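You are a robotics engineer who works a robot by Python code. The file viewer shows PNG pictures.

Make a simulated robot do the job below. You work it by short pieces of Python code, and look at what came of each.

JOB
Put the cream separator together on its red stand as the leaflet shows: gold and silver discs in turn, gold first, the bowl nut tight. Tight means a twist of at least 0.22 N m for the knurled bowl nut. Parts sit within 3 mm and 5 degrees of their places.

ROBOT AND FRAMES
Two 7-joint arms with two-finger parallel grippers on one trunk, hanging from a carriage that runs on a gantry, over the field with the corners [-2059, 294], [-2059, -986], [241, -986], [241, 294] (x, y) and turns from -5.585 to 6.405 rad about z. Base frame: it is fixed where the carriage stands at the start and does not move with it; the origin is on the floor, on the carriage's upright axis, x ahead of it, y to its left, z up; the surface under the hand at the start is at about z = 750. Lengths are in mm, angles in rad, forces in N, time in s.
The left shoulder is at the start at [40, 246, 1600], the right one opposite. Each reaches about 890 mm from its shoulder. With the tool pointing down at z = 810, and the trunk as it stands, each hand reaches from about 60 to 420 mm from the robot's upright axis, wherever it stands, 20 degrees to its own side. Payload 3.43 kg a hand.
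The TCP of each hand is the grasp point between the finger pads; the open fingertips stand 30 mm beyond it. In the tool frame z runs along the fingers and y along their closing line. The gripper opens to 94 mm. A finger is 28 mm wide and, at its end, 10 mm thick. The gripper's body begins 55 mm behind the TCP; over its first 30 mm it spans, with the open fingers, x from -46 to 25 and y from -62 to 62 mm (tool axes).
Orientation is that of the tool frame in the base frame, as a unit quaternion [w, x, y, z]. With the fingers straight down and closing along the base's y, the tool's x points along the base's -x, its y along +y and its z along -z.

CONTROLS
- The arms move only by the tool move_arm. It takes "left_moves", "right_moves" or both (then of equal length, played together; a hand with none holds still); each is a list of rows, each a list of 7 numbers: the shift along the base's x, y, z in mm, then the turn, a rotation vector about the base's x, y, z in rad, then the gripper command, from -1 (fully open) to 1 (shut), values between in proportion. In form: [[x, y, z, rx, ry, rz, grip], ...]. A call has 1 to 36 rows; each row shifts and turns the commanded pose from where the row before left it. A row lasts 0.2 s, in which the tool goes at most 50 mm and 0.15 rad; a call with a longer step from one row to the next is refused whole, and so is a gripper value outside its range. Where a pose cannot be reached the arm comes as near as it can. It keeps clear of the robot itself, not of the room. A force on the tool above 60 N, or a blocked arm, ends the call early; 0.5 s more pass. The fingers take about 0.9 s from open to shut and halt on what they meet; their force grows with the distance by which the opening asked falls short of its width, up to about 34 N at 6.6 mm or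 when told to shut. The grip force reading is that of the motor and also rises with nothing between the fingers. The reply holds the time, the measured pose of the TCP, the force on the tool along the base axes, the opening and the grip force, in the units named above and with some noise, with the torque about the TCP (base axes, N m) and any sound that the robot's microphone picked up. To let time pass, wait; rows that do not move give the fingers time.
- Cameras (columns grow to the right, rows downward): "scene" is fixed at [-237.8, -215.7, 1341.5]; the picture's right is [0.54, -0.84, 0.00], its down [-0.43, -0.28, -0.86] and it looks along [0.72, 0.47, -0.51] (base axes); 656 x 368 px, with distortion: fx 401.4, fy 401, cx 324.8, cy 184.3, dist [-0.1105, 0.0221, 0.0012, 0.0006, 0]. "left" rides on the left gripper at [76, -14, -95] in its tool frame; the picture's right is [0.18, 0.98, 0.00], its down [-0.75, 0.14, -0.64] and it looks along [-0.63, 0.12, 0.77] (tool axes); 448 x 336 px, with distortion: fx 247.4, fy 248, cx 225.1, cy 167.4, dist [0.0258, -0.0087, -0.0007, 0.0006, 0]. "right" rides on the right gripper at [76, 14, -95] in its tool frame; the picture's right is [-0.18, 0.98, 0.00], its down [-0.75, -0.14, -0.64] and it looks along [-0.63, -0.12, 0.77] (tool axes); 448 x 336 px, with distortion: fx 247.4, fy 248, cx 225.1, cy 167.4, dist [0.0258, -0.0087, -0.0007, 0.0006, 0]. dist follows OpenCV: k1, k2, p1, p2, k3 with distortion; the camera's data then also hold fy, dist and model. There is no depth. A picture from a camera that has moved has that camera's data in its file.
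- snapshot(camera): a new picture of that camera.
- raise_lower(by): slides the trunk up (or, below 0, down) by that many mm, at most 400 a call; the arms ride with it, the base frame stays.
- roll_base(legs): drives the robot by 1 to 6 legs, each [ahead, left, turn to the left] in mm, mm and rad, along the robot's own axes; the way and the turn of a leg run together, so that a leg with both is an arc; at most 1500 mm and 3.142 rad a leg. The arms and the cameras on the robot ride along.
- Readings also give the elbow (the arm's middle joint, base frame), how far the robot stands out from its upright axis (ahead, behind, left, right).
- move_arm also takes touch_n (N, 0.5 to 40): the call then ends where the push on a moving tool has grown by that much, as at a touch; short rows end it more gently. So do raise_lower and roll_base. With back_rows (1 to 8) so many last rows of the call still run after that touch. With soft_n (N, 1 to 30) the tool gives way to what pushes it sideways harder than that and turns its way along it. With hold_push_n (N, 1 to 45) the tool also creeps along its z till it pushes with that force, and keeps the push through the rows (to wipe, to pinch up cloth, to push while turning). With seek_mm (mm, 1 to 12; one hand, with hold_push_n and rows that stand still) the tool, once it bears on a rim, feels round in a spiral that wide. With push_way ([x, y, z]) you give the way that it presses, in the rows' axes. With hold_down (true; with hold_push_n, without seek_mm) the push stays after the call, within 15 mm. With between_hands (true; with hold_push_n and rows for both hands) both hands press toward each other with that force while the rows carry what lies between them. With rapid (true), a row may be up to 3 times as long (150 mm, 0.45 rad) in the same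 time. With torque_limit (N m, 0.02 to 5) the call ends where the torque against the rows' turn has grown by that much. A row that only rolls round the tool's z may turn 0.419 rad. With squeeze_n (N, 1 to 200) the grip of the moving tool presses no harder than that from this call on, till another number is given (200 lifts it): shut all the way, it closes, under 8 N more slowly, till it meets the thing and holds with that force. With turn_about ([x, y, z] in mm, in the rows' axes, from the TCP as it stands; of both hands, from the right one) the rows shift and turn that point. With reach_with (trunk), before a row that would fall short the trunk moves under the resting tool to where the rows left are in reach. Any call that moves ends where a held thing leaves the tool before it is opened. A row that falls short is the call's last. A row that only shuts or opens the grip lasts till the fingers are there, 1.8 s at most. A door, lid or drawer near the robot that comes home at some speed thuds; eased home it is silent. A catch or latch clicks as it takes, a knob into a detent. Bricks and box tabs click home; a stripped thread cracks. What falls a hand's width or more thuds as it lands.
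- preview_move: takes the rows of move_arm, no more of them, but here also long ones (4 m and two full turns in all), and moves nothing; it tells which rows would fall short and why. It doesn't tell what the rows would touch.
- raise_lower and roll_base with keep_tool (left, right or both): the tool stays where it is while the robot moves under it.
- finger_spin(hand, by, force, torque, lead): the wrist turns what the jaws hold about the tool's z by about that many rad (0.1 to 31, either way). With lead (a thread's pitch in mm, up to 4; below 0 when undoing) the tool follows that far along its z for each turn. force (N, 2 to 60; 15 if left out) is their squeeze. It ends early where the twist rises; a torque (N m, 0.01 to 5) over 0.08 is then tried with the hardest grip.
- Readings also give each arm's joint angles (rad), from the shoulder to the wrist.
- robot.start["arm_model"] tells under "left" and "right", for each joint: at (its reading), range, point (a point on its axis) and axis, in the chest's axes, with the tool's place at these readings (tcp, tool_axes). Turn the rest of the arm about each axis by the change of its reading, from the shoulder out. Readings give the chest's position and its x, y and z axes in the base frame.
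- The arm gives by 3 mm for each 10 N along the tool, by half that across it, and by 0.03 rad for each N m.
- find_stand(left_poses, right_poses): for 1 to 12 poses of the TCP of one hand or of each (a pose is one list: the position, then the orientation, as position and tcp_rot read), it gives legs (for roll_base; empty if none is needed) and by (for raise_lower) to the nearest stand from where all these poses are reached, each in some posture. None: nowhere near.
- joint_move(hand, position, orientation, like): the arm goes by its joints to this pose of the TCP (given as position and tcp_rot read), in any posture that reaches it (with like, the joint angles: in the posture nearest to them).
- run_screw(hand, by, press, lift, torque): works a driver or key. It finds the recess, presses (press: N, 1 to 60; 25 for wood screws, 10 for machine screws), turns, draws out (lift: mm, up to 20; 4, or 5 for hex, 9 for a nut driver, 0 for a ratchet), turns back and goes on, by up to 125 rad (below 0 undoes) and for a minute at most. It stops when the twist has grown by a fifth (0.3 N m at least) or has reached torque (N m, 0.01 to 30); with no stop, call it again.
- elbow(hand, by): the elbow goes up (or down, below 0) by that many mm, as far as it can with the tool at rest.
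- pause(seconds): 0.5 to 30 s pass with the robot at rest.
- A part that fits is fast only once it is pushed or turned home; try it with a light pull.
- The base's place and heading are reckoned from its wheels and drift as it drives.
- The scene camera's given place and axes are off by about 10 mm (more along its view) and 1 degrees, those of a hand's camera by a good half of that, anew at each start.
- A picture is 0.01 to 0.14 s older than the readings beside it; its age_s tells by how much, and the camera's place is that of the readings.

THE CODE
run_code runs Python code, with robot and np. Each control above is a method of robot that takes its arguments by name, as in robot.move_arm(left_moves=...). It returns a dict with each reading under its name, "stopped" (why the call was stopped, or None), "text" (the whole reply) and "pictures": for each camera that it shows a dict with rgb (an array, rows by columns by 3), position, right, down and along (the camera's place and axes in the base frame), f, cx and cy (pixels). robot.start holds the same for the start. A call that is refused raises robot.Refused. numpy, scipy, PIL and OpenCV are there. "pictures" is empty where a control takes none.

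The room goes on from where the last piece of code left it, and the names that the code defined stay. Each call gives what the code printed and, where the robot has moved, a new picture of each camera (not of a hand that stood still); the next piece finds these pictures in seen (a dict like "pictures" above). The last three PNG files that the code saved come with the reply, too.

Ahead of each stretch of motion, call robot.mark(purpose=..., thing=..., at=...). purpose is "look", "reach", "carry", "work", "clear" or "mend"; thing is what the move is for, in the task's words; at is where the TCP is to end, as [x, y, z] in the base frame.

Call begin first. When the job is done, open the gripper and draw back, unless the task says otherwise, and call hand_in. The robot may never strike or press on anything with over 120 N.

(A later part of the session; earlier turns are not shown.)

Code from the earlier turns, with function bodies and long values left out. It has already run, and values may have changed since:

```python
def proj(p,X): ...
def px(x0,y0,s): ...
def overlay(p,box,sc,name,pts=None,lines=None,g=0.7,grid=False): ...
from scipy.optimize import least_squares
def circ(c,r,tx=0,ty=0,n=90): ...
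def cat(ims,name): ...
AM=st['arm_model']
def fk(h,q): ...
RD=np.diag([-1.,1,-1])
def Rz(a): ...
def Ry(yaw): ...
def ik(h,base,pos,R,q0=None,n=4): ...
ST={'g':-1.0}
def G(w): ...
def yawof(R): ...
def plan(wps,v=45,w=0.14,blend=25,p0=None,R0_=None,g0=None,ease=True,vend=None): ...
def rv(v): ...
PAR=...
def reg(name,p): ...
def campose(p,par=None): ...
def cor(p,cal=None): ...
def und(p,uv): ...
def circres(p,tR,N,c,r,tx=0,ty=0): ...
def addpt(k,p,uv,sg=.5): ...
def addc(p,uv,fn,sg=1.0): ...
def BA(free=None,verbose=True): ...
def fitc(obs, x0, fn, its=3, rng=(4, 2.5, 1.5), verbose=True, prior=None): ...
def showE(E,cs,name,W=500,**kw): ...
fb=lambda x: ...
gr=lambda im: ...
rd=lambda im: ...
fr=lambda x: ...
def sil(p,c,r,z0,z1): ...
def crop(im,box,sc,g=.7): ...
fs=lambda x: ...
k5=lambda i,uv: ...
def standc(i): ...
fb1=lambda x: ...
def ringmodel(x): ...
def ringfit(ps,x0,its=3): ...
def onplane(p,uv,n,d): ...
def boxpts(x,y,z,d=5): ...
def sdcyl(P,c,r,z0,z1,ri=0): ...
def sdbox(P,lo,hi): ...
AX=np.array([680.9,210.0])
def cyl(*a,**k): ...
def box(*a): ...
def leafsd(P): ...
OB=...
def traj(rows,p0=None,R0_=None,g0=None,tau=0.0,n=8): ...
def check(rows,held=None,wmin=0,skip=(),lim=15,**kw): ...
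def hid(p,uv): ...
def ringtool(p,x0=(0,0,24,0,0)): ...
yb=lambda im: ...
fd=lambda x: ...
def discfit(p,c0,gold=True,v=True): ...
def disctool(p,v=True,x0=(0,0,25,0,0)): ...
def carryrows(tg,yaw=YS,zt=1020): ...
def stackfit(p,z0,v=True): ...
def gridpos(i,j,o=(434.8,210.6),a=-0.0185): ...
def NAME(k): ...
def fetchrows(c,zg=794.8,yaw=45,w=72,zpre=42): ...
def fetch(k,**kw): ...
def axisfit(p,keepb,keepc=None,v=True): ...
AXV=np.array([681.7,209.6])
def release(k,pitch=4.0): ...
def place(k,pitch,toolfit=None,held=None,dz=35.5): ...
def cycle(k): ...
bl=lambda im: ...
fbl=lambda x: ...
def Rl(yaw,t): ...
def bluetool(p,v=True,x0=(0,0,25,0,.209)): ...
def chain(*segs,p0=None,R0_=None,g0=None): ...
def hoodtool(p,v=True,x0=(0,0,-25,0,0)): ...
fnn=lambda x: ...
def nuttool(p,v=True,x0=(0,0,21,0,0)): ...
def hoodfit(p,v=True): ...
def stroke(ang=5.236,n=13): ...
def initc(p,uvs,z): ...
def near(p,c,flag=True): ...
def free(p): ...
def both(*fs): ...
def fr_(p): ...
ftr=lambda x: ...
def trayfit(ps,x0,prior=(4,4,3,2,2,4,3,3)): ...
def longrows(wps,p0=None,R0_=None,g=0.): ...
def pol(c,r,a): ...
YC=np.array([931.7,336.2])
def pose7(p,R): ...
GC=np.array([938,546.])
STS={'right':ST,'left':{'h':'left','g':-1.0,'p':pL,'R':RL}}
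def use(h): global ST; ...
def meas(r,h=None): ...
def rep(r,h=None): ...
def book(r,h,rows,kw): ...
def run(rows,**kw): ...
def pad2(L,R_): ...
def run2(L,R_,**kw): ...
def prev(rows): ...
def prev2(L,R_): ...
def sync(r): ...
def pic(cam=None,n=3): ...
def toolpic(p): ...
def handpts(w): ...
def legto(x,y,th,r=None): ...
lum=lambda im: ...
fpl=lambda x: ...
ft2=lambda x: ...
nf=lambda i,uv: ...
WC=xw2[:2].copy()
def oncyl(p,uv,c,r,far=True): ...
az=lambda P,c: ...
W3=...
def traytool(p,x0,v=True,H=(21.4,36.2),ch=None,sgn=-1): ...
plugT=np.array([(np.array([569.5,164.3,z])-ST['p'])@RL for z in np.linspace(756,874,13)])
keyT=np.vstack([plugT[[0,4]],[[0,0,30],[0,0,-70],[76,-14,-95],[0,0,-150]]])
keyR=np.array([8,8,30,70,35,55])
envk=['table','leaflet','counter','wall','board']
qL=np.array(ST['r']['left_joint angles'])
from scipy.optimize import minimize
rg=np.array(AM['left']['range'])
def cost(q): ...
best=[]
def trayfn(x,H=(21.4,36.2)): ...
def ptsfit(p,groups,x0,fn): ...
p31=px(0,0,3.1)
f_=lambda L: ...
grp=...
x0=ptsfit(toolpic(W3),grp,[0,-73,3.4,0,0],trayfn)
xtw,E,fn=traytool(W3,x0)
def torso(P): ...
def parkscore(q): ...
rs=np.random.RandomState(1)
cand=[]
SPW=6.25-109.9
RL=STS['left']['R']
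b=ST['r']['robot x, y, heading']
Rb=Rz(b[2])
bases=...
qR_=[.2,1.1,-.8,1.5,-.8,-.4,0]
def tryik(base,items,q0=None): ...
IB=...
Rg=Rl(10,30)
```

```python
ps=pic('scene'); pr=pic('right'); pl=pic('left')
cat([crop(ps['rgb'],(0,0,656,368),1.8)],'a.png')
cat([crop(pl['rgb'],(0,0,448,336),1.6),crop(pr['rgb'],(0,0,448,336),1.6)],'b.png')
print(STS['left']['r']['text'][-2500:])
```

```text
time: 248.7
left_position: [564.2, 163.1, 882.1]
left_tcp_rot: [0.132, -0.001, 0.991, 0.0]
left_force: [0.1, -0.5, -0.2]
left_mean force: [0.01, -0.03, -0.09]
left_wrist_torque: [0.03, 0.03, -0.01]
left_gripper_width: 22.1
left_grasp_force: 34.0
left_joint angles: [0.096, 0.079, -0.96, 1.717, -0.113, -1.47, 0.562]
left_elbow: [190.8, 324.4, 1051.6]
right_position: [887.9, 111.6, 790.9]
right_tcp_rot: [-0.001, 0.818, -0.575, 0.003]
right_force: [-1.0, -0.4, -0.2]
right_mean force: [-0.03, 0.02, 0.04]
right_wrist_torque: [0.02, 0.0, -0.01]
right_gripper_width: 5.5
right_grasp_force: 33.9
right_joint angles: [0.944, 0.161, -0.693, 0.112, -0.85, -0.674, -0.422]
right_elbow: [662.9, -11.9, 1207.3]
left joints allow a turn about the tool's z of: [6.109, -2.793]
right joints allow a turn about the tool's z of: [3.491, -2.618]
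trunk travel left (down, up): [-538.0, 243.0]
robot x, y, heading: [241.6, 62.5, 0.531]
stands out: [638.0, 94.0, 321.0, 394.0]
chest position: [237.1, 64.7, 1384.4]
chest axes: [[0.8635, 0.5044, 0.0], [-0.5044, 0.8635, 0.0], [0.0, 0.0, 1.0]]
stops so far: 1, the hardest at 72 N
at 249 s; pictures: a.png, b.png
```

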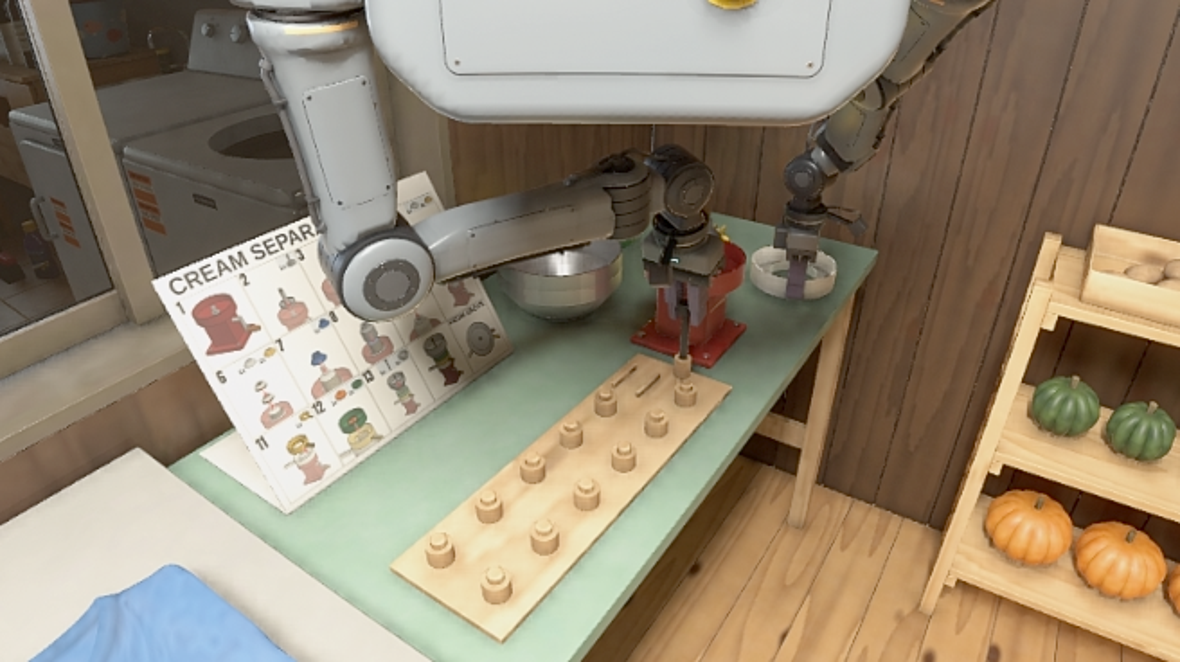

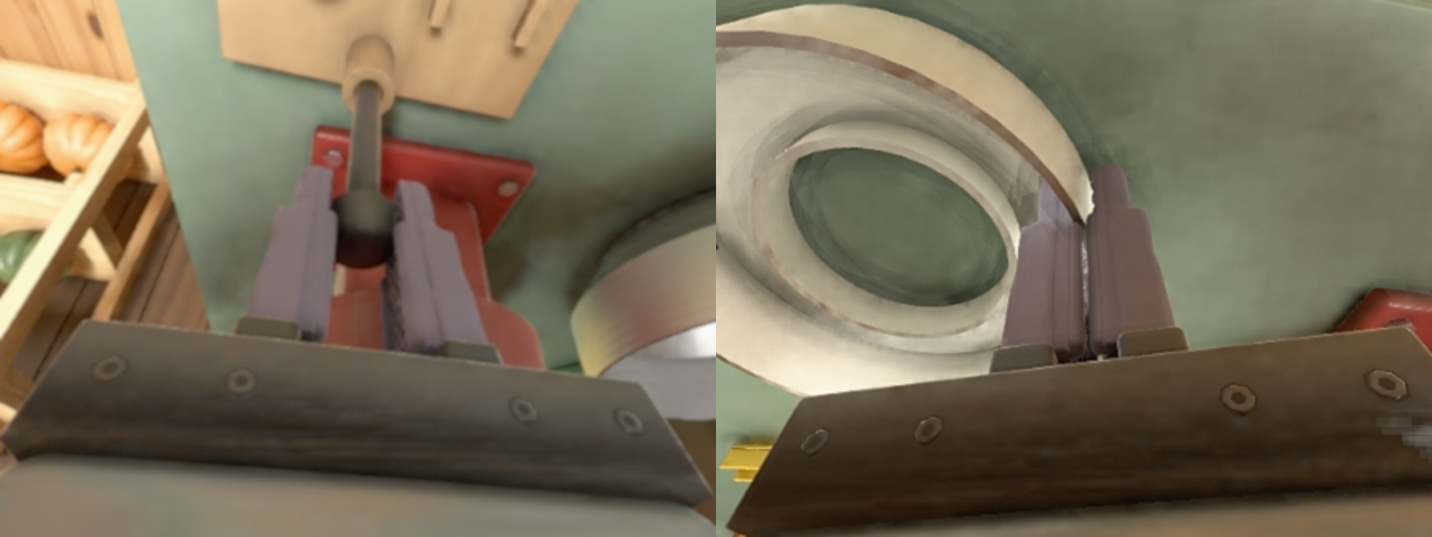

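```python
qL0=np.array(STS['left']['r']['left_joint angles']); rg=np.array(AM['left']['range'])
bases=np.array([[242,62,1384,a] for a in(30,40,50,60,70,80,90,102)]+[[241,120,1384,102],[241,180,1384,102],[241,240,1384,102],[241,294,1384,102],[241,294,1340,102]],float)
B0=np.array([241.6,62.5,1384.4,30.4])
res=[]
for ah in (220,260,300,340):
  for lf in (240,280,320,360):
    for dz in (-380,-340,-300):
      for yw,ln in ((0,15),(0,35),(25,15),(25,35),(25,50),(50,35)):
        pw=Rz(np.radians(B0[3]))@np.array([ah,lf,dz])+B0[:3]; Rw=Rl(B0[3]+yw,ln)
        e,m,q,el=ik('left',B0,pw,Rw,q0=qL0,n=1)
        if e>2 or m<.12: continue
        c,_,_=parkscore(q); res.append((round(c,1),ah,lf,dz,yw,ln,round(m,2),np.round(q,2).tolist(),pw.round(0).tolist()))
res.sort(reverse=True)
for x in res[:25]: print(x)
```

```text
(np.float64(-5.6), 340, 240, -380, 0, 15, np.float64(0.15), [-0.24, 0.43, -0.39, 2.37, 0.75, -1.8, -0.19], [413.0, 442.0, 1004.0])
(np.float64(-6.1), 340, 240, -380, 25, 15, np.float64(0.15), [-0.2, 0.5, -0.43, 2.36, 0.5, -1.84, 0.54], [413.0, 442.0, 1004.0])
(np.float64(-27.9), 340, 280, -380, 0, 15, np.float64(0.15), [-0.28, 0.36, -0.23, 2.36, 0.83, -1.81, -0.42], [393.0, 476.0, 1004.0])
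(np.float64(-28.5), 340, 280, -380, 25, 15, np.float64(0.15), [-0.26, 0.47, -0.3, 2.36, 0.63, -1.82, 0.31], [393.0, 476.0, 1004.0])
(np.float64(-32.6), 300, 360, -380, 0, 15, np.float64(0.13), [-0.4, 0.24, 0.08, 2.39, 1.0, -1.85, -0.9], [318.0, 525.0, 1004.0])
(np.float64(-35.3), 340, 320, -380, 25, 15, np.float64(0.17), [-0.3, 0.42, -0.16, 2.34, 0.72, -1.82, 0.07], [373.0, 511.0, 1004.0])
(np.float64(-35.6), 340, 320, -380, 0, 15, np.float64(0.17), [-0.29, 0.3, -0.08, 2.33, 0.89, -1.84, -0.64], [373.0, 511.0, 1004.0])
(np.float64(-36.5), 340, 280, -380, 50, 35, np.float64(0.15), [0.06, 0.92, -0.83, 2.36, 0.14, -1.83, 1.71], [393.0, 476.0, 1004.0])
(np.float64(-36.9), 340, 320, -380, 50, 35, np.float64(0.14), [-0.09, 0.99, -0.68, 2.37, 0.28, -1.73, 1.55], [373.0, 511.0, 1004.0])
(np.float64(-42.2), 340, 240, -380, 25, 50, np.float64(0.13), [0.81, 1.0, -1.68, 2.39, -0.51, -1.74, 2.46], [413.0, 442.0, 1004.0])
(np.float64(-48.9), 340, 360, -380, 0, 15, np.float64(0.14), [-0.28, 0.24, 0.06, 2.29, 0.93, -1.87, -0.84], [353.0, 545.0, 1004.0])
(np.float64(-50.5), 340, 360, -380, 25, 50, np.float64(0.14), [-0.38, 1.02, -0.72, 2.37, 1.2, -1.01, 0.44], [353.0, 545.0, 1004.0])
(np.float64(-50.7), 340, 360, -380, 25, 15, np.float64(0.18), [-0.31, 0.35, -0.02, 2.31, 0.79, -1.82, -0.15], [353.0, 545.0, 1004.0])
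(np.float64(-52.0), 340, 360, -380, 0, 35, np.float64(0.14), [-0.64, 0.72, 0.36, 2.37, -0.93, -0.84, 1.37], [353.0, 545.0, 1004.0])
(np.float64(-56.4), 340, 360, -380, 50, 35, np.float64(0.15), [-0.25, 1.02, -0.53, 2.36, 0.49, -1.64, 1.3], [353.0, 545.0, 1004.0])
at 249 s; pictures: none, as the robot has not moved
```

```python
ZH=1474
bases=np.array([[242,62,ZH,a] for a in(30,40,50,60,70,80,90,102)]+[[241,120,ZH,102],[241,180,ZH,102],[241,240,ZH,102],[241,294,ZH,102],[241,294,1384,102],[241,294,1340,102]],float)
B0=np.array([241.6,62.5,ZH,30.4])
res=[]
for ah in (240,270,300,330):
  for lf in (240,270,300,330):
    for dz in (-420,-400,-380):
      for yw,ln in ((0,15),(-30,15),(25,15)):
        pw=Rz(np.radians(B0[3]))@np.array([ah,lf,dz])+B0[:3]; Rw=Rl(B0[3]+yw,ln)
        e,m,q,el=ik('left',B0,pw,Rw,q0=qL0,n=1)
        if e>2 or m<.08: continue
        c,_,_=parkscore(q); res.append((round(float(c),1),ah,lf,dz,yw,ln,round(float(m),2),np.round(q,2).tolist(),pw.round(0).tolist(),el.round(0).tolist()))
res.sort(reverse=True)
for x in res[:14]: print(x)
qR0=np.array(STS['right']['r']['right_joint angles']); q=qR0
pe=np.r_[pol(AX,73.5,36.6),1015]
for p,yw in [((886.5,112,882),110),((860,120,950),130),((830,140,1015),170),((790,190,1020),230),(pe,303.6),(np.r_[pe[:2],930],303.6)]:
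    e,m,q,el=ik('right',B0,p,Ry(yw),q0=q,n=1); print(np.round(p),yw,round(e,1),round(m,2),np.round(q,2),el.round())
```

```text
(10.1, 330, 300, -380, 25, 15, 0.14, [-0.32, 0.47, -0.24, 2.38, 0.7, -1.81, 0.19], [374.0, 488.0, 1094.0], [20.0, 389.0, 1175.0])
(10.1, 330, 300, -380, 0, 15, 0.14, [-0.32, 0.34, -0.16, 2.37, 0.88, -1.82, -0.54], [374.0, 488.0, 1094.0], [34.0, 351.0, 1160.0])
(10.1, 330, 270, -380, 25, 15, 0.13, [-0.28, 0.51, -0.35, 2.39, 0.61, -1.81, 0.38], [390.0, 462.0, 1094.0], [26.0, 401.0, 1176.0])
(10.1, 330, 270, -380, 0, 15, 0.13, [-0.31, 0.4, -0.28, 2.39, 0.83, -1.8, -0.36], [390.0, 462.0, 1094.0], [32.0, 368.0, 1164.0])
(10.1, 330, 270, -380, -30, 15, 0.11, [-0.28, 0.26, -0.16, 2.36, 0.94, -1.9, -1.15], [390.0, 462.0, 1094.0], [57.0, 333.0, 1149.0])
(10.1, 330, 240, -380, 25, 15, 0.13, [-0.24, 0.5, -0.42, 2.39, 0.48, -1.83, 0.56], [405.0, 436.0, 1094.0], [37.0, 405.0, 1173.0])
(10.1, 330, 240, -380, 0, 15, 0.12, [-0.26, 0.45, -0.4, 2.39, 0.77, -1.79, -0.18], [405.0, 436.0, 1094.0], [37.0, 386.0, 1167.0])
(10.1, 330, 240, -380, -30, 15, 0.14, [-0.27, 0.29, -0.27, 2.37, 0.91, -1.87, -1.0], [405.0, 436.0, 1094.0], [56.0, 342.0, 1151.0])
(10.1, 300, 330, -380, 25, 15, 0.08, [-0.44, 0.46, -0.14, 2.43, 0.83, -1.78, -0.0], [333.0, 499.0, 1094.0], [-11.0, 368.0, 1184.0])
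(10.1, 300, 330, -380, 0, 15, 0.09, [-0.42, 0.29, -0.04, 2.42, 0.97, -1.81, -0.73], [333.0, 499.0, 1094.0], [12.0, 326.0, 1165.0])
(10.1, 300, 300, -380, -30, 15, 0.09, [-0.38, 0.23, -0.05, 2.41, 1.01, -1.92, -1.31], [349.0, 473.0, 1094.0], [33.0, 314.0, 1156.0])
(10.1, 300, 270, -380, -30, 15, 0.08, [-0.38, 0.28, -0.17, 2.43, 0.98, -1.87, -1.16], [364.0, 447.0, 1094.0], [27.0, 324.0, 1159.0])
(-4.9, 330, 330, -380, 0, 15, 0.16, [-0.32, 0.29, -0.04, 2.35, 0.92, -1.84, -0.7], [359.0, 514.0, 1094.0], [40.0, 339.0, 1156.0])
(-5.5, 330, 330, -380, 25, 15, 0.15, [-0.34, 0.41, -0.13, 2.36, 0.76, -1.81, 0.01], [359.0, 514.0, 1094.0], [20.0, 372.0, 1170.0])
[886. 112. 882.] 110 0.1 0.32 [ 0.8  0.2 -0.5  0.4 -0.8 -0.9 -0.5] [ 655.  -51. 1262.]
[860 120 950] 130 0.0 0.27 [ 0.6  0.2 -0.   0.9 -1.1 -1.4 -0.7] [ 605.  -75. 1207.]
[ 830  140 1015] 170 0.0 0.05 [ 0.4 -0.1  0.1  1.4 -0.4 -1.8 -2.1] [ 524.  -43. 1169.]
[ 790  190 1020] 230 0.7 0.0 [ 0.3 -0.1 -0.   1.4 -0.5 -1.8 -3. ] [ 510.  -26. 1169.]
[ 740.  254. 1015.] 303.6 27.2 0.0 [ 0.7 -0.  -0.3  0.9 -1.5 -1.4 -3. ] [ 596.    7. 1231.]
[740. 254. 930.] 303.6 0.0 0.22 [ 0.9  0.1 -1.2  0.8 -1.2 -0.6 -2.7] [ 651.   -9. 1277.]
at 249 s; pictures: none, as the robot has not moved
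```

```python
use('right')
def wpath(dz,sgn,zc=1018):
    y0=yawof(ST['R']); y1=303.6 if sgn>0 else 303.6-360; c0=ST['p']+ST['R']@xtw; ce=np.r_[AX[:2],0]
    W=[]
    for f,g_,z in[(0.04,0.0,900),(.2,.15,970),(.4,.35,zc),(.6,.6,zc),(.8,.85,zc),(1,1,zc),(1,1,930)]:
        R=Ry(y0+f*(y1-y0)); c=c0[:2]+g_*(ce[:2]-c0[:2]); p=np.r_[c-(R@xtw)[:2],z-dz]; W.append((p,R))
    return W
for dz in(0,50,90):
    for sgn in(1,-1):
        print('dz',dz,'sgn',sgn); W=wpath(dz,sgn); prev(longrows(W,g=1.))
for p,R in wpath(0,1): print(p.round(),round(yawof(R)))
```

```text
dz 0 sgn 1
Traceback (most recent call last):
  File "code105", line 10, in <module>
    print('dz',dz,'sgn',sgn); W=wpath(dz,sgn); prev(longrows(W,g=1.))
                                ~~~~~^^^^^^^^
  File "code105", line 3, in wpath
    y0=yawof(ST['R']); y1=303.6 if sgn>0 else 303.6-360; c0=ST['p']+ST['R']@xtw; ce=np.r_[AX[:2],0]
                                                                    ~~~~~~~^~~~
ValueError: matmul: Input operand 1 has a mismatch in its core dimension 0, with gufunc signature (n?,k),(k,m?)->(n?,m?) (size 5 is different from 3)
at 249 s; pictures: none, as the robot has not moved
```

```python
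def wpath(dz,sgn,zc=1018):
    xt=np.array(xtw[:3]); y0=yawof(ST['R']); y1=303.6 if sgn>0 else 303.6-360; c0=ST['p']+ST['R']@xt; ce=np.r_[AX[:2],0]
    W=[]
    for f,g_,z in[(0.04,0.0,900),(.2,.15,970),(.4,.35,zc),(.6,.6,zc),(.8,.85,zc),(1,1,zc),(1,1,930)]:
        R=Ry(y0+f*(y1-y0)); c=c0[:2]+g_*(ce[:2]-c0[:2]); p=np.r_[c-(R@xt)[:2],z-dz]; W.append((p,R))
    return W
for dz in(0,50,90):
    for sgn in(1,-1):
        print('dz',dz,'sgn',sgn); W=wpath(dz,sgn); prev(longrows(W,g=1.))
for p,R in wpath(0,1): print(p.round(),round(yawof(R)))
```

```text
dz 0 sgn 1
every row is in reach
dz 0 sgn -1
right hand would fall short: row 5, 6, 7 (row 5: joint 5, 7 at its end (1 is at the shoulder); short by 21.0 mm and 0.401 rad; another posture of the arm reaches the last pose; with reach_with the robot looks for a place from which the rows are in reach)
dz 50 sgn 1
every row is in reach
dz 50 sgn -1
every row is in reach
dz 90 sgn 1
every row is in reach
dz 90 sgn -1
every row is in reach
[891. 103. 900.] 118
[878.  86. 970.] 149
[ 872.   93. 1018.] -173
[ 846.  134. 1018.] -134
[ 795.  197. 1018.] -95
[ 740.  254. 1018.] -56
[740. 254. 930.] -56
at 249 s; pictures: scene
```

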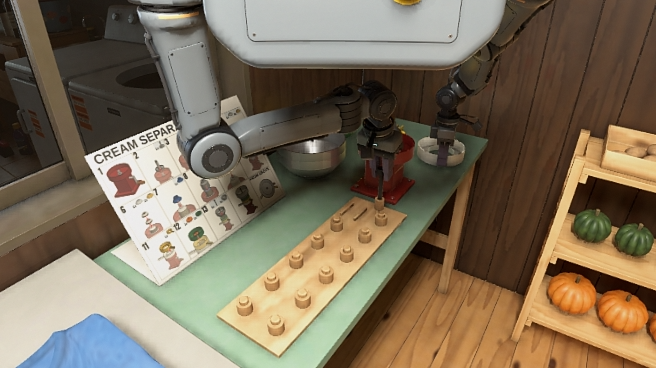

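```python
robot.mark(purpose='carry',thing='white spout (and the plug out of its way)',at=[886.5,112.0,881.7])
r=sync(robot.raise_lower(by=90))
pr=pic('right'); pl=pic('left'); ps=pic('scene')
xw2,E,fn=traytool(pr,xtw)
cat([crop(pl['rgb'],(0,0,448,336),1.6),crop(pr['rgb'],(0,0,448,336),1.6)],'b.png')
cat([crop(ps['rgb'],(300,40,520,240),4)],'a.png')
```

```text
r t 250.4 stop None tcp [885.5 111.8 880.2] yaw 109.8 zax [0.001, -0.002, -1.0] F [0.2, 0.2, -0.7] T [-0.08, 0.12, -0.01] w 5.5 gf 33.8 q [0.95, 0.16, -0.71, 0.12, -0.87, -0.66, -0.4] elbow [663.9, -13.1, 1298.0] chest 1474.8
l t 250.4 stop None tcp [565.5 163.4 972.7] yaw 0.2 zax [0.261, -0.0, -0.965] F [0.4, 0.3, -0.3] T [0.03, -0.02, -0.01] w 22.1 gf 33.8 q [0.1, 0.08, -0.96, 1.72, -0.14, -1.47, 0.58] elbow [195.9, 324.8, 1141.1] chest 1474.8
  base [241.6, 62.5, 0.531]
[-4.115, -73.338, 5.229, -0.051, -0.0] n [15, 11, 16, 19, 33] mad 0.12
at 250 s; pictures: scene, right, left, b.png, a.png
```

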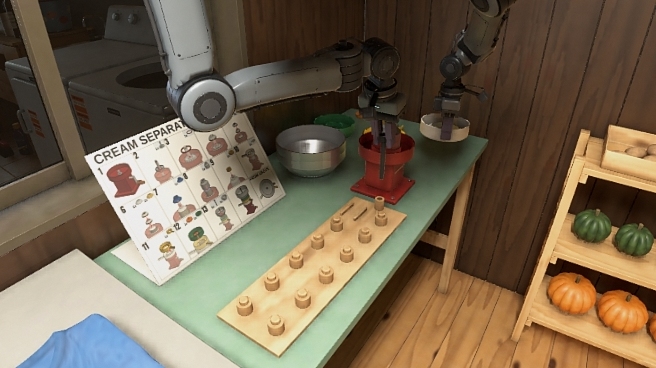

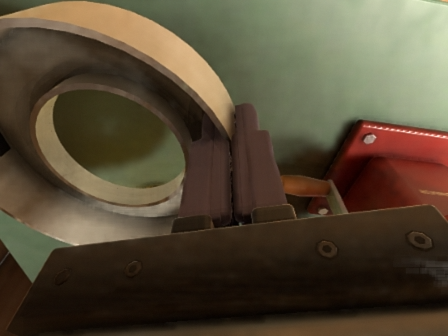

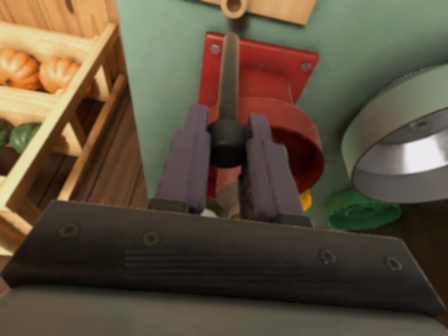

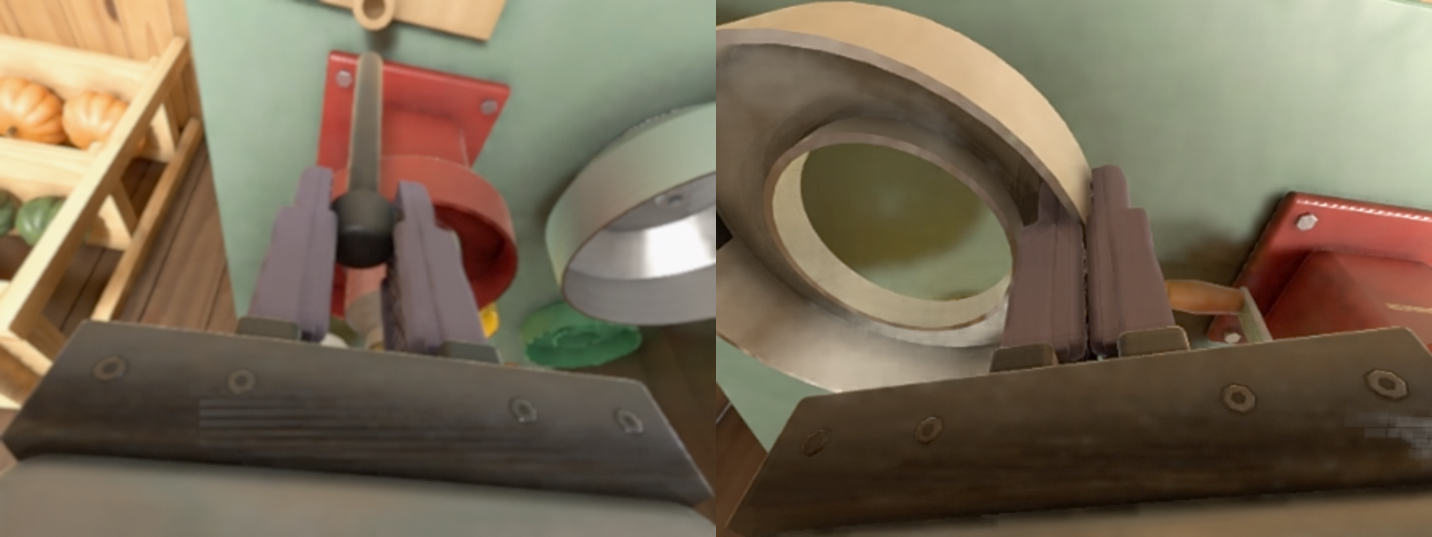

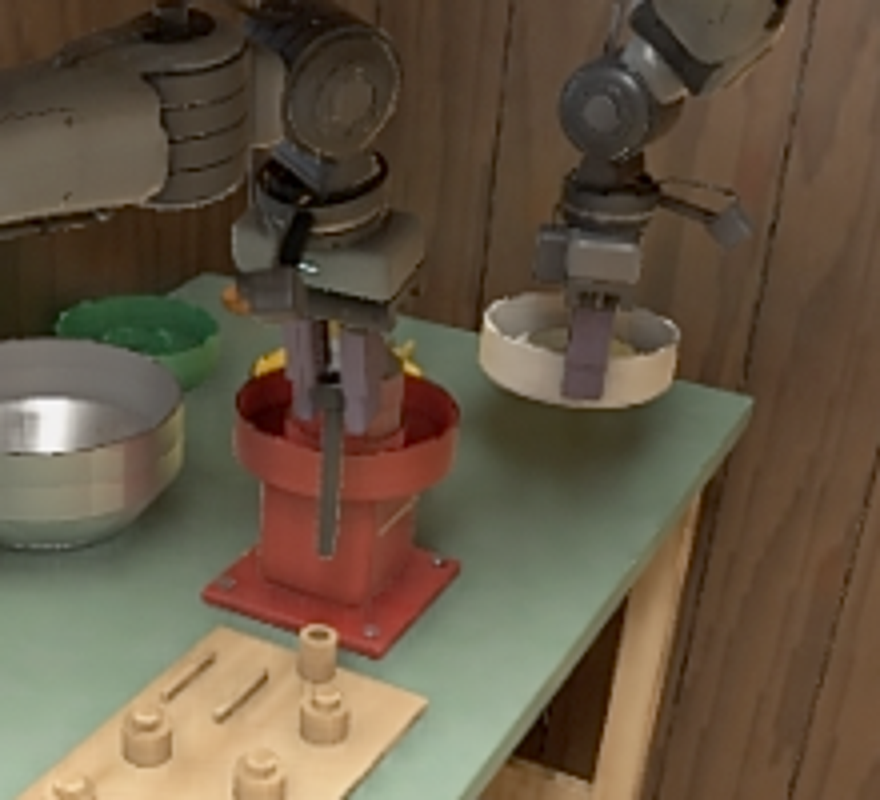

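```python
def trayR(x,yaw): return Ry(yaw)@rv([x[3],x[4],0]).T      # tool orientation that levels the held tray
def traypts(x,sp=None,H=40,r=76,tip=162):
    Rt=rv([x[3],x[4],0]); a=np.linspace(0,2*np.pi,48,endpoint=False); P=[np.c_[rr*np.cos(a),rr*np.sin(a),0*a+z] for rr,z in((r,0),(r,H/2),(r,H),(r*.8,H),(43,H),(43,21))]
    if sp is not None:   # sp: spout azimuth minus tool yaw (deg, seen from above)
        d=RD.T@np.array([np.cos(np.radians(sp)),np.sin(np.radians(sp)),0]); n=np.cross(d,[0,0,1.])
        P+=[np.array([d*t+n*s+[0,0,z] for t in np.arange(76,tip+1,8) for s in(-12,12) for z in(20,H)])]
    return np.vstack(P)@Rt.T+np.array(x[:3])
OB.pop('plug',None); OB['socket']=cyl((569.5,164.5),13,750,790)
for k in('white','whitefloor','whitein'): OB.pop(k,None)
use('right'); xt=np.array(xw2[:3]); y0=yawof(ST['R']); y1=303.6; c0=ST['p']+ST['R']@xt; ce=np.array(AX[:2],float)
W=[]
for f,g_,z in[(.12,.04,935),(.3,.16,995),(.5,.38,1022),(.75,.7,1026),(1,1,1014)]:
    R=trayR(xw2,y0+f*(y1-y0)); c=c0[:2]+g_*(ce-c0[:2]); W.append((np.r_[c-(R@xt)[:2],z],R,1.))
rowsR=plan(W,v=36,w=.14,blend=40); print(len(rowsR),W[-1][0]); heldW=traypts(xw2,SPW)
print(check(rowsR,held=heldW,lim=30))
use('left'); PK=np.array([390,462,1094.]); rowsL=plan([((548,185,1020),Rl(3,15),1.),(PK,Rl(30.4,15),1.)],v=36,blend=50); print(len(rowsL),check(rowsL,held=plugT,lim=30))
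# distance between the two hands' loads
L_,R__=pad2(rowsL,rowsR); use('left'); TL=traj(L_); HL=np.vstack(list(handpts(22).values())+[plugT]); use('right'); TR=traj(R__); HR=np.vstack(list(handpts(5).values())+[heldW])
from scipy.spatial import cKDTree
print(min(cKDTree(HL[::3]@a[2].T+a[1]).query(HR[::3]@b[2].T+b[1])[0].min() for a,b in zip(TL[::8],TR[::8])))
prev2(rowsL,rowsR)
```

```text
26 [ 739.9  254.1 1014. ]
    ('held', 'bowl4') (11.6, 25, [772.0, 227.0, 1018.0])
    ('held', 'spindle') (12.7, 23, [780.0, 220.0, 1019.0])
    ('held', 'bowl3') (26.9, 25, [762.0, 235.0, 1017.0])
11.6
12 30
228.52415354877894
every row is in reach
at 250 s; pictures: scene
```

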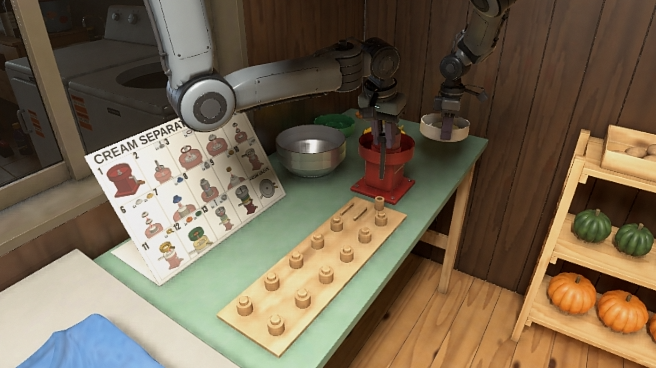

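```python
use('right'); W=[]
for f,g_,z in[(.12,.04,935),(.3,.16,997),(.5,.38,1026),(.75,.7,1031),(1,1,1017)]:
    R=trayR(xw2,y0+f*(y1-y0)); c=c0[:2]+g_*(ce-c0[:2]); W.append((np.r_[c-(R@xt)[:2],z],R,1.))
rowsR=plan(W,v=36,w=.14,blend=40); print(check(rowsR,held=heldW,lim=20))
if prev2(rowsL,rowsR):
    robot.mark(purpose='carry',thing='white spout',at=W[-1][0].round(1).tolist())
    r=run2(rowsL,rowsR)
    pr=pic('right'); ps=pic('scene'); xw3,E,fn=traytool(pr,xw2)
    cat([crop(pr['rgb'],(0,0,448,336),2.4)],'b.png')
    cat([crop(ps['rgb'],(300,20,520,220),4.5)],'a.png')
```

```text
('held', 'bowl4') (15.2, 24, [771.0, 228.0, 1022.0])
    ('held', 'spindle') (16.5, 24, [779.0, 221.0, 1023.0])
15.2
every row is in reach
l t 256.1 stop None tcp [ 389.2  462.3 1093.8] yaw 30.3 zax [0.221, 0.132, -0.966] F [0.2, 0.4, -0.5] T [0.0, 0.02, 0.01] w 22.1 gf 34.1 q [-0.38, 0.0, 0.04, 2.4, 0.1, -1.76, -0.14] elbow [64.9, 250.9, 1147.8] chest 1474.2
  err [-1.9  0.8 -0.5] [0.003, 0.0043, -0.0034]
r t 256.1 stop None tcp [ 740.3  254.1 1017.4] yaw -56.5 zax [-0.044, -0.028, -0.999] F [0.3, 0.6, -1.1] T [0.05, -0.1, 0.02] w 5.5 gf 33.9 q [1.31, 0.21, -1.77, 1.09, -1.27, -0.07, -2.31] elbow [698.9, 0.6, 1380.4] chest 1474.2
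  err [ 1.  -0.   0.9] [0.0003, 0.0032, -0.0027]
[-4.051, -73.213, 5.057, -0.05, -0.001] n [14, 11, 15, 19, 33] mad 0.10
at 256 s; pictures: scene, right, left, b.png, a.png
```

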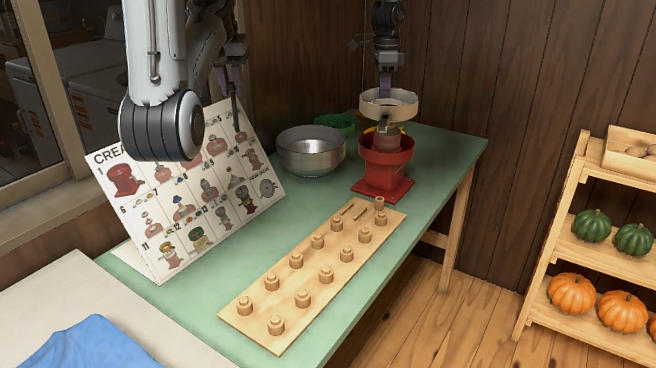

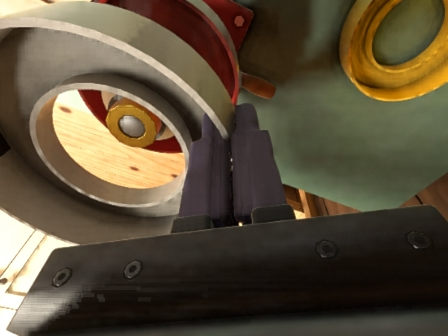

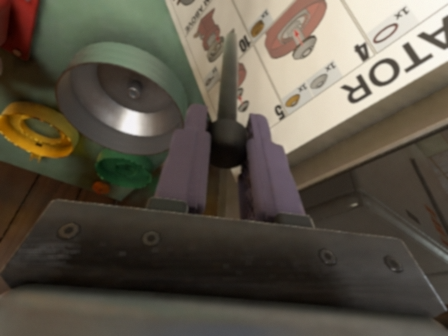

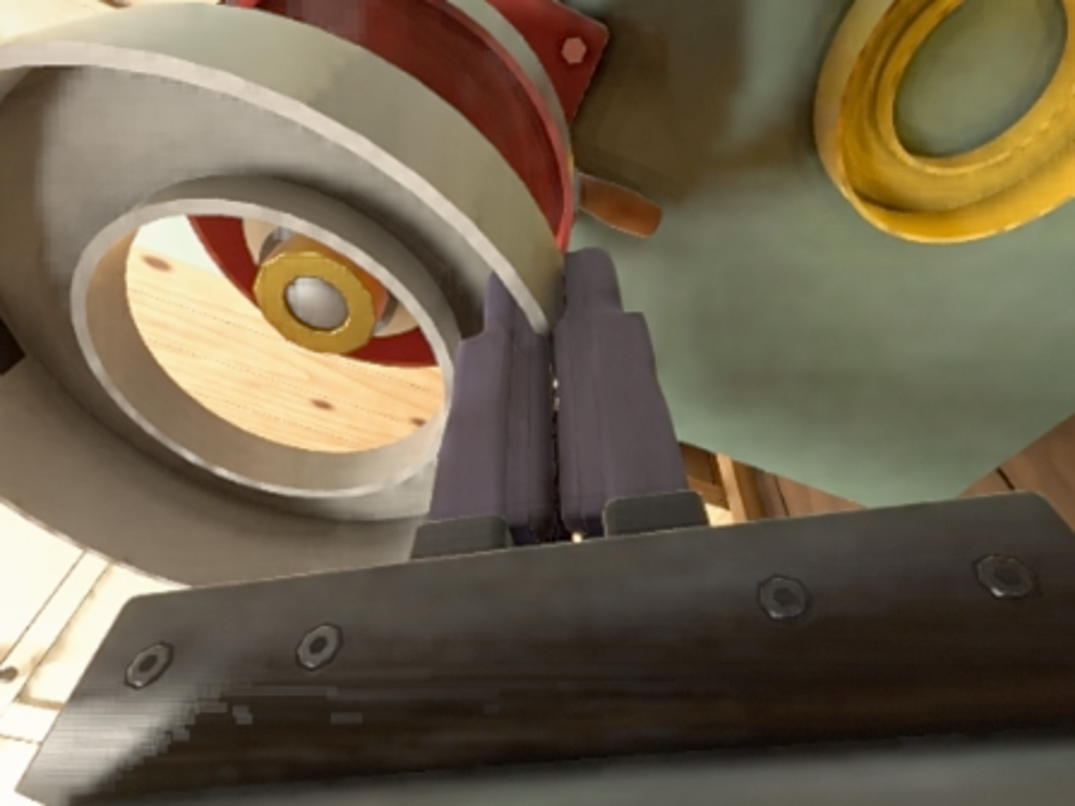

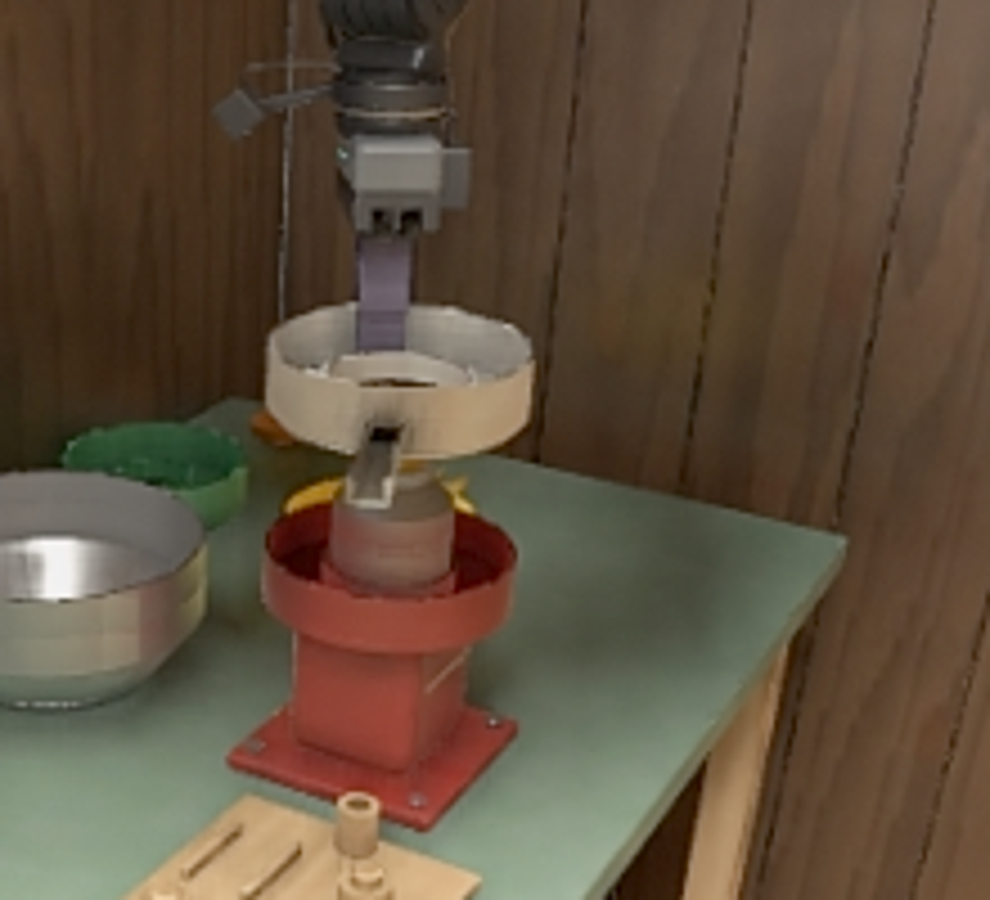

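```python
pw1=reg('pw1',pic('right',6)); sw1=reg('sw1',pic('scene',8))
C=[circ((*AXV[:2],893.8),74.7),circ((*AXV[:2],893.8),71.3),circ((*AXV[:2],883.5),40.4),circ((*AXV[:2],961),15),circ((*AXV[:2],964),7)]
overlay(pw1,(60,0,290,200),4.5,'b.png',lines=[proj(cor(pw1),c) for c in C])
cw=ST['p']+ST['R']@np.array(xw3[:3]); print(cw)
d=np.array([np.cos(np.radians(200)),np.sin(np.radians(200)),0]); n=np.cross([0,0,1],d)
C=[circ(cw,75.4),circ(cw-[0,0,36.2],75.4),circ((*AXV[:2],893.8),74.7)]+[np.array([cw+d*t+n*s-[0,0,25] for t in(76,157)]) for s in(-10,10)]
overlay(sw1,(345,75,435,165),11,'a.png',lines=[proj(cor(sw1),c) for c in C])
```

```text
[ 681.3  210.2 1016.1]
at 256 s; pictures: b.png, a.png
```

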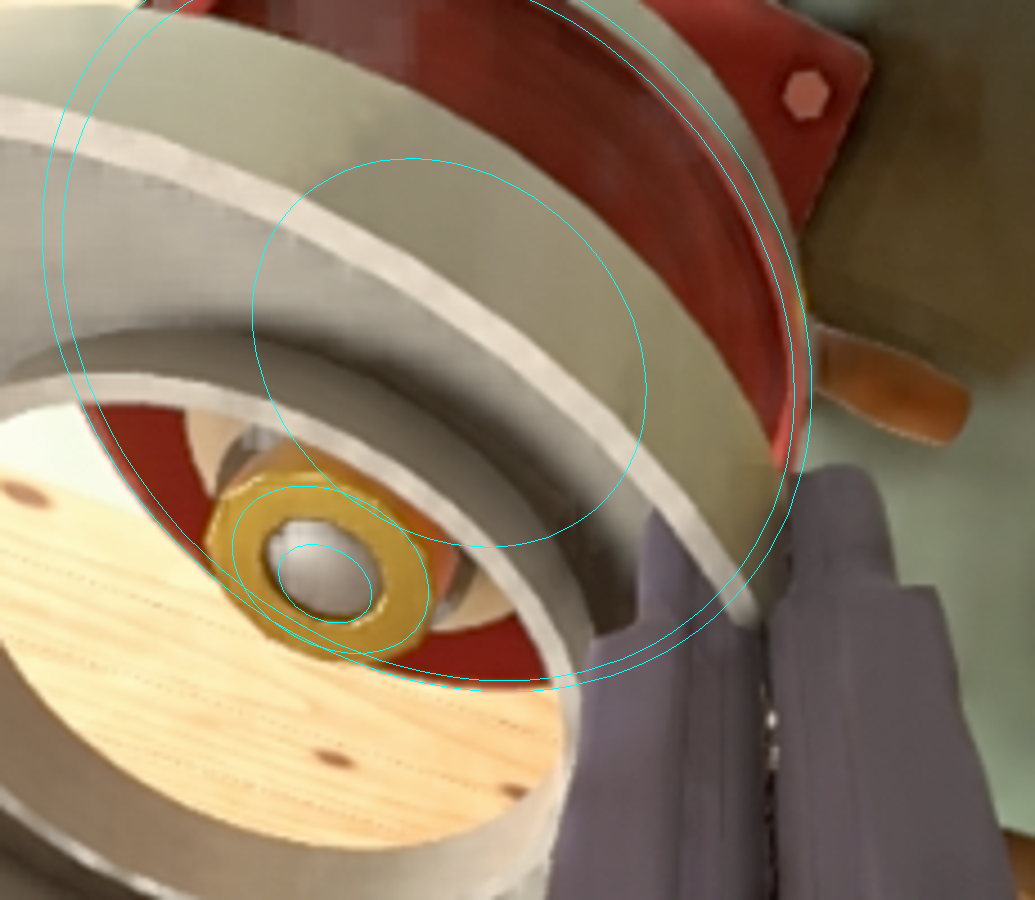

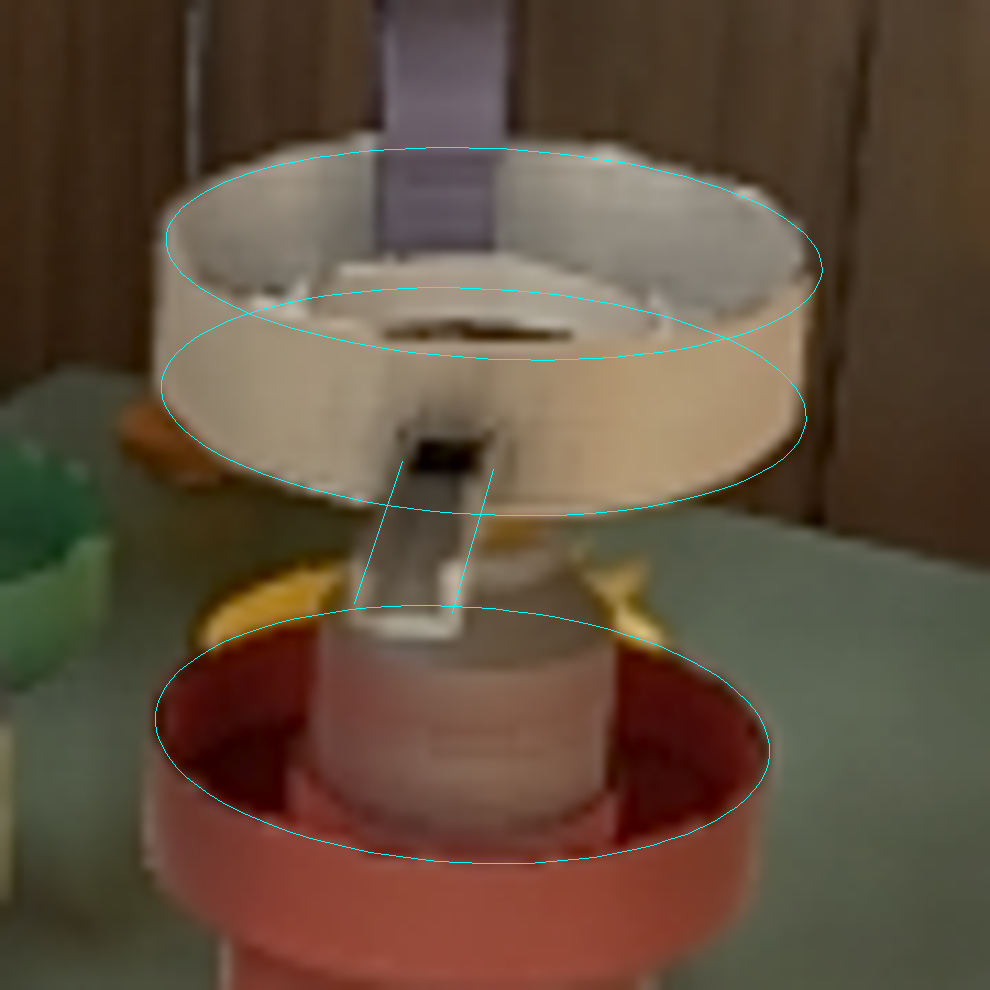

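```python
print(PAR['stand'],PAR['bb'])
inhole=lambda i,uv:(uv[0]>80 and uv[0]<182 and uv[1]>92 and not (103<uv[0]<148))
side=lambda i,uv:(uv[0]>180 and uv[1]<100)
fn=lambda x:[(x[:3],x[3]),(x[:3],x[4])]
x,E=fitc([(pw1,0,dict(keep=inhole)),(pw1,0,dict(keep=side,pol=-1,ch=rd)),(pw1,1,dict(keep=side,pol=1,ch=lambda im:im[...,0]))],[*AXV[:2],893.8,74.7,71.3],fn,rng=(3,2,1.5),prior=[4,4,1,.7,1.5])
showE(E,fn(x),'a.png',W=1000)
cat([crop(pw1['rgb'],(150,0,270,120),8)],'b.png')
```

```text
[681.  210.4 893.6  74.5 869.5  14.8] [434.8 322.  761.8  40.4]
[680.669, 209.21, 893.719, 74.058, 71.12] n [11, 13, 14] mad 0.11
at 256 s; pictures: a.png, b.png
```

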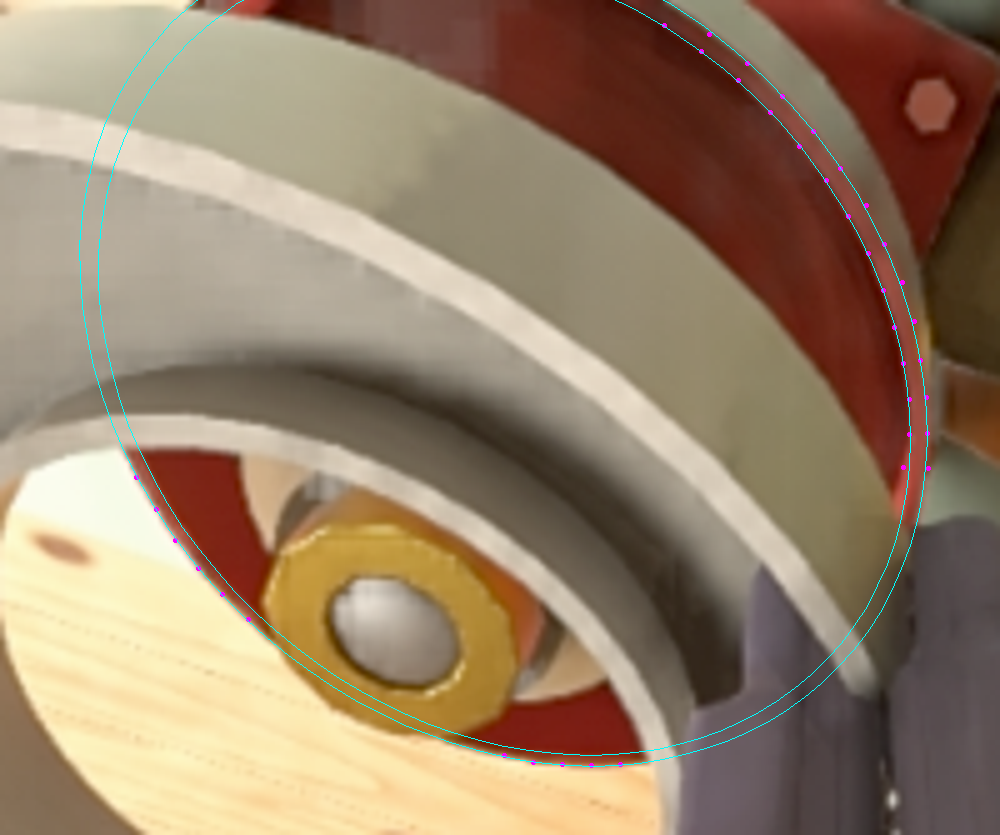

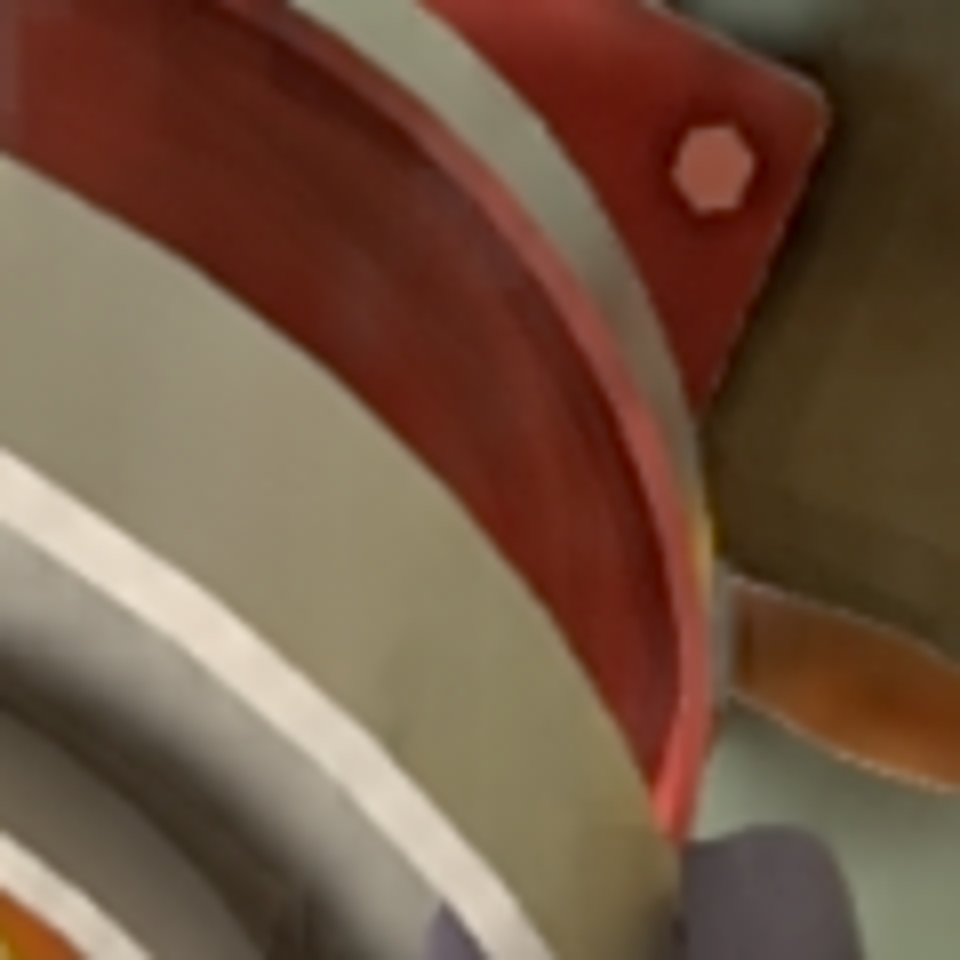

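```python
use('right'); xt=np.array(xw3[:3]); AXn=np.array([680.8,209.4]); Rw=trayR(xw3,303.0)
def tcpfor(c,zrim,R,xt): return np.r_[c[:2],zrim]-R@xt
W=[(tcpfor(AXn,995,Rw,xt),Rw,1.),(tcpfor(AXn,939.5,Rw,xt),Rw,1.)]
rows=plan(W,v=22,blend=10); print(len(rows),check(rows,held=traypts(xw3,SPW),lim=8))
if prev(rows):
    robot.mark(purpose='carry',thing='white spout',at=tcpfor(AXn,930,Rw,xt).round(1).tolist())
    r=run(rows,touch_n=6) if False else run(rows)
    pw2=reg('pw2',pic('right',5)); sw2=reg('sw2',pic('scene',8)); xw4,E,fn=traytool(pw2,xw3)
    cw=ST['p']+ST['R']@np.array(xw4[:3]); print(cw)
    C=[circ((*AXn,893.8),74.5),circ((*AXn,948.7),21),circ((*AXn,961),18)]
    overlay(pw2,(0,0,448,260),2.6,'b.png',lines=[proj(cor(pw2),c) for c in C])
    cat([crop(sw2['rgb'],(345,95,435,185),11)],'a.png')
```

```text
('held', 'cup') (5.5, 5, [740.0, 253.0, 941.0])
    ('held', 'bowl') (6.4, 8, [740.0, 253.0, 941.0])
5 5.5
every row is in reach
r t 257.6 stop None tcp [740.3 253.3 941.1] yaw -56.8 zax [-0.045, -0.027, -0.999] F [0.3, -0.2, -1.0] T [0.01, -0.09, 0.0] w 5.5 gf 34.2 q [1.2, 0.12, -1.85, 0.86, -1.13, -0.05, -2.42] elbow [670.1, 24.2, 1345.6] chest 1474.2
  err [0.3 1.4 0.5] [-0.0012, 0.0048, 0.0071]
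[-4.165, -73.356, 5.546, -0.052, -0.001] n [14, 11, 16, 19, 11] mad 0.22
[681.  209.6 939.4]
at 258 s; pictures: scene, right, b.png, a.png
```

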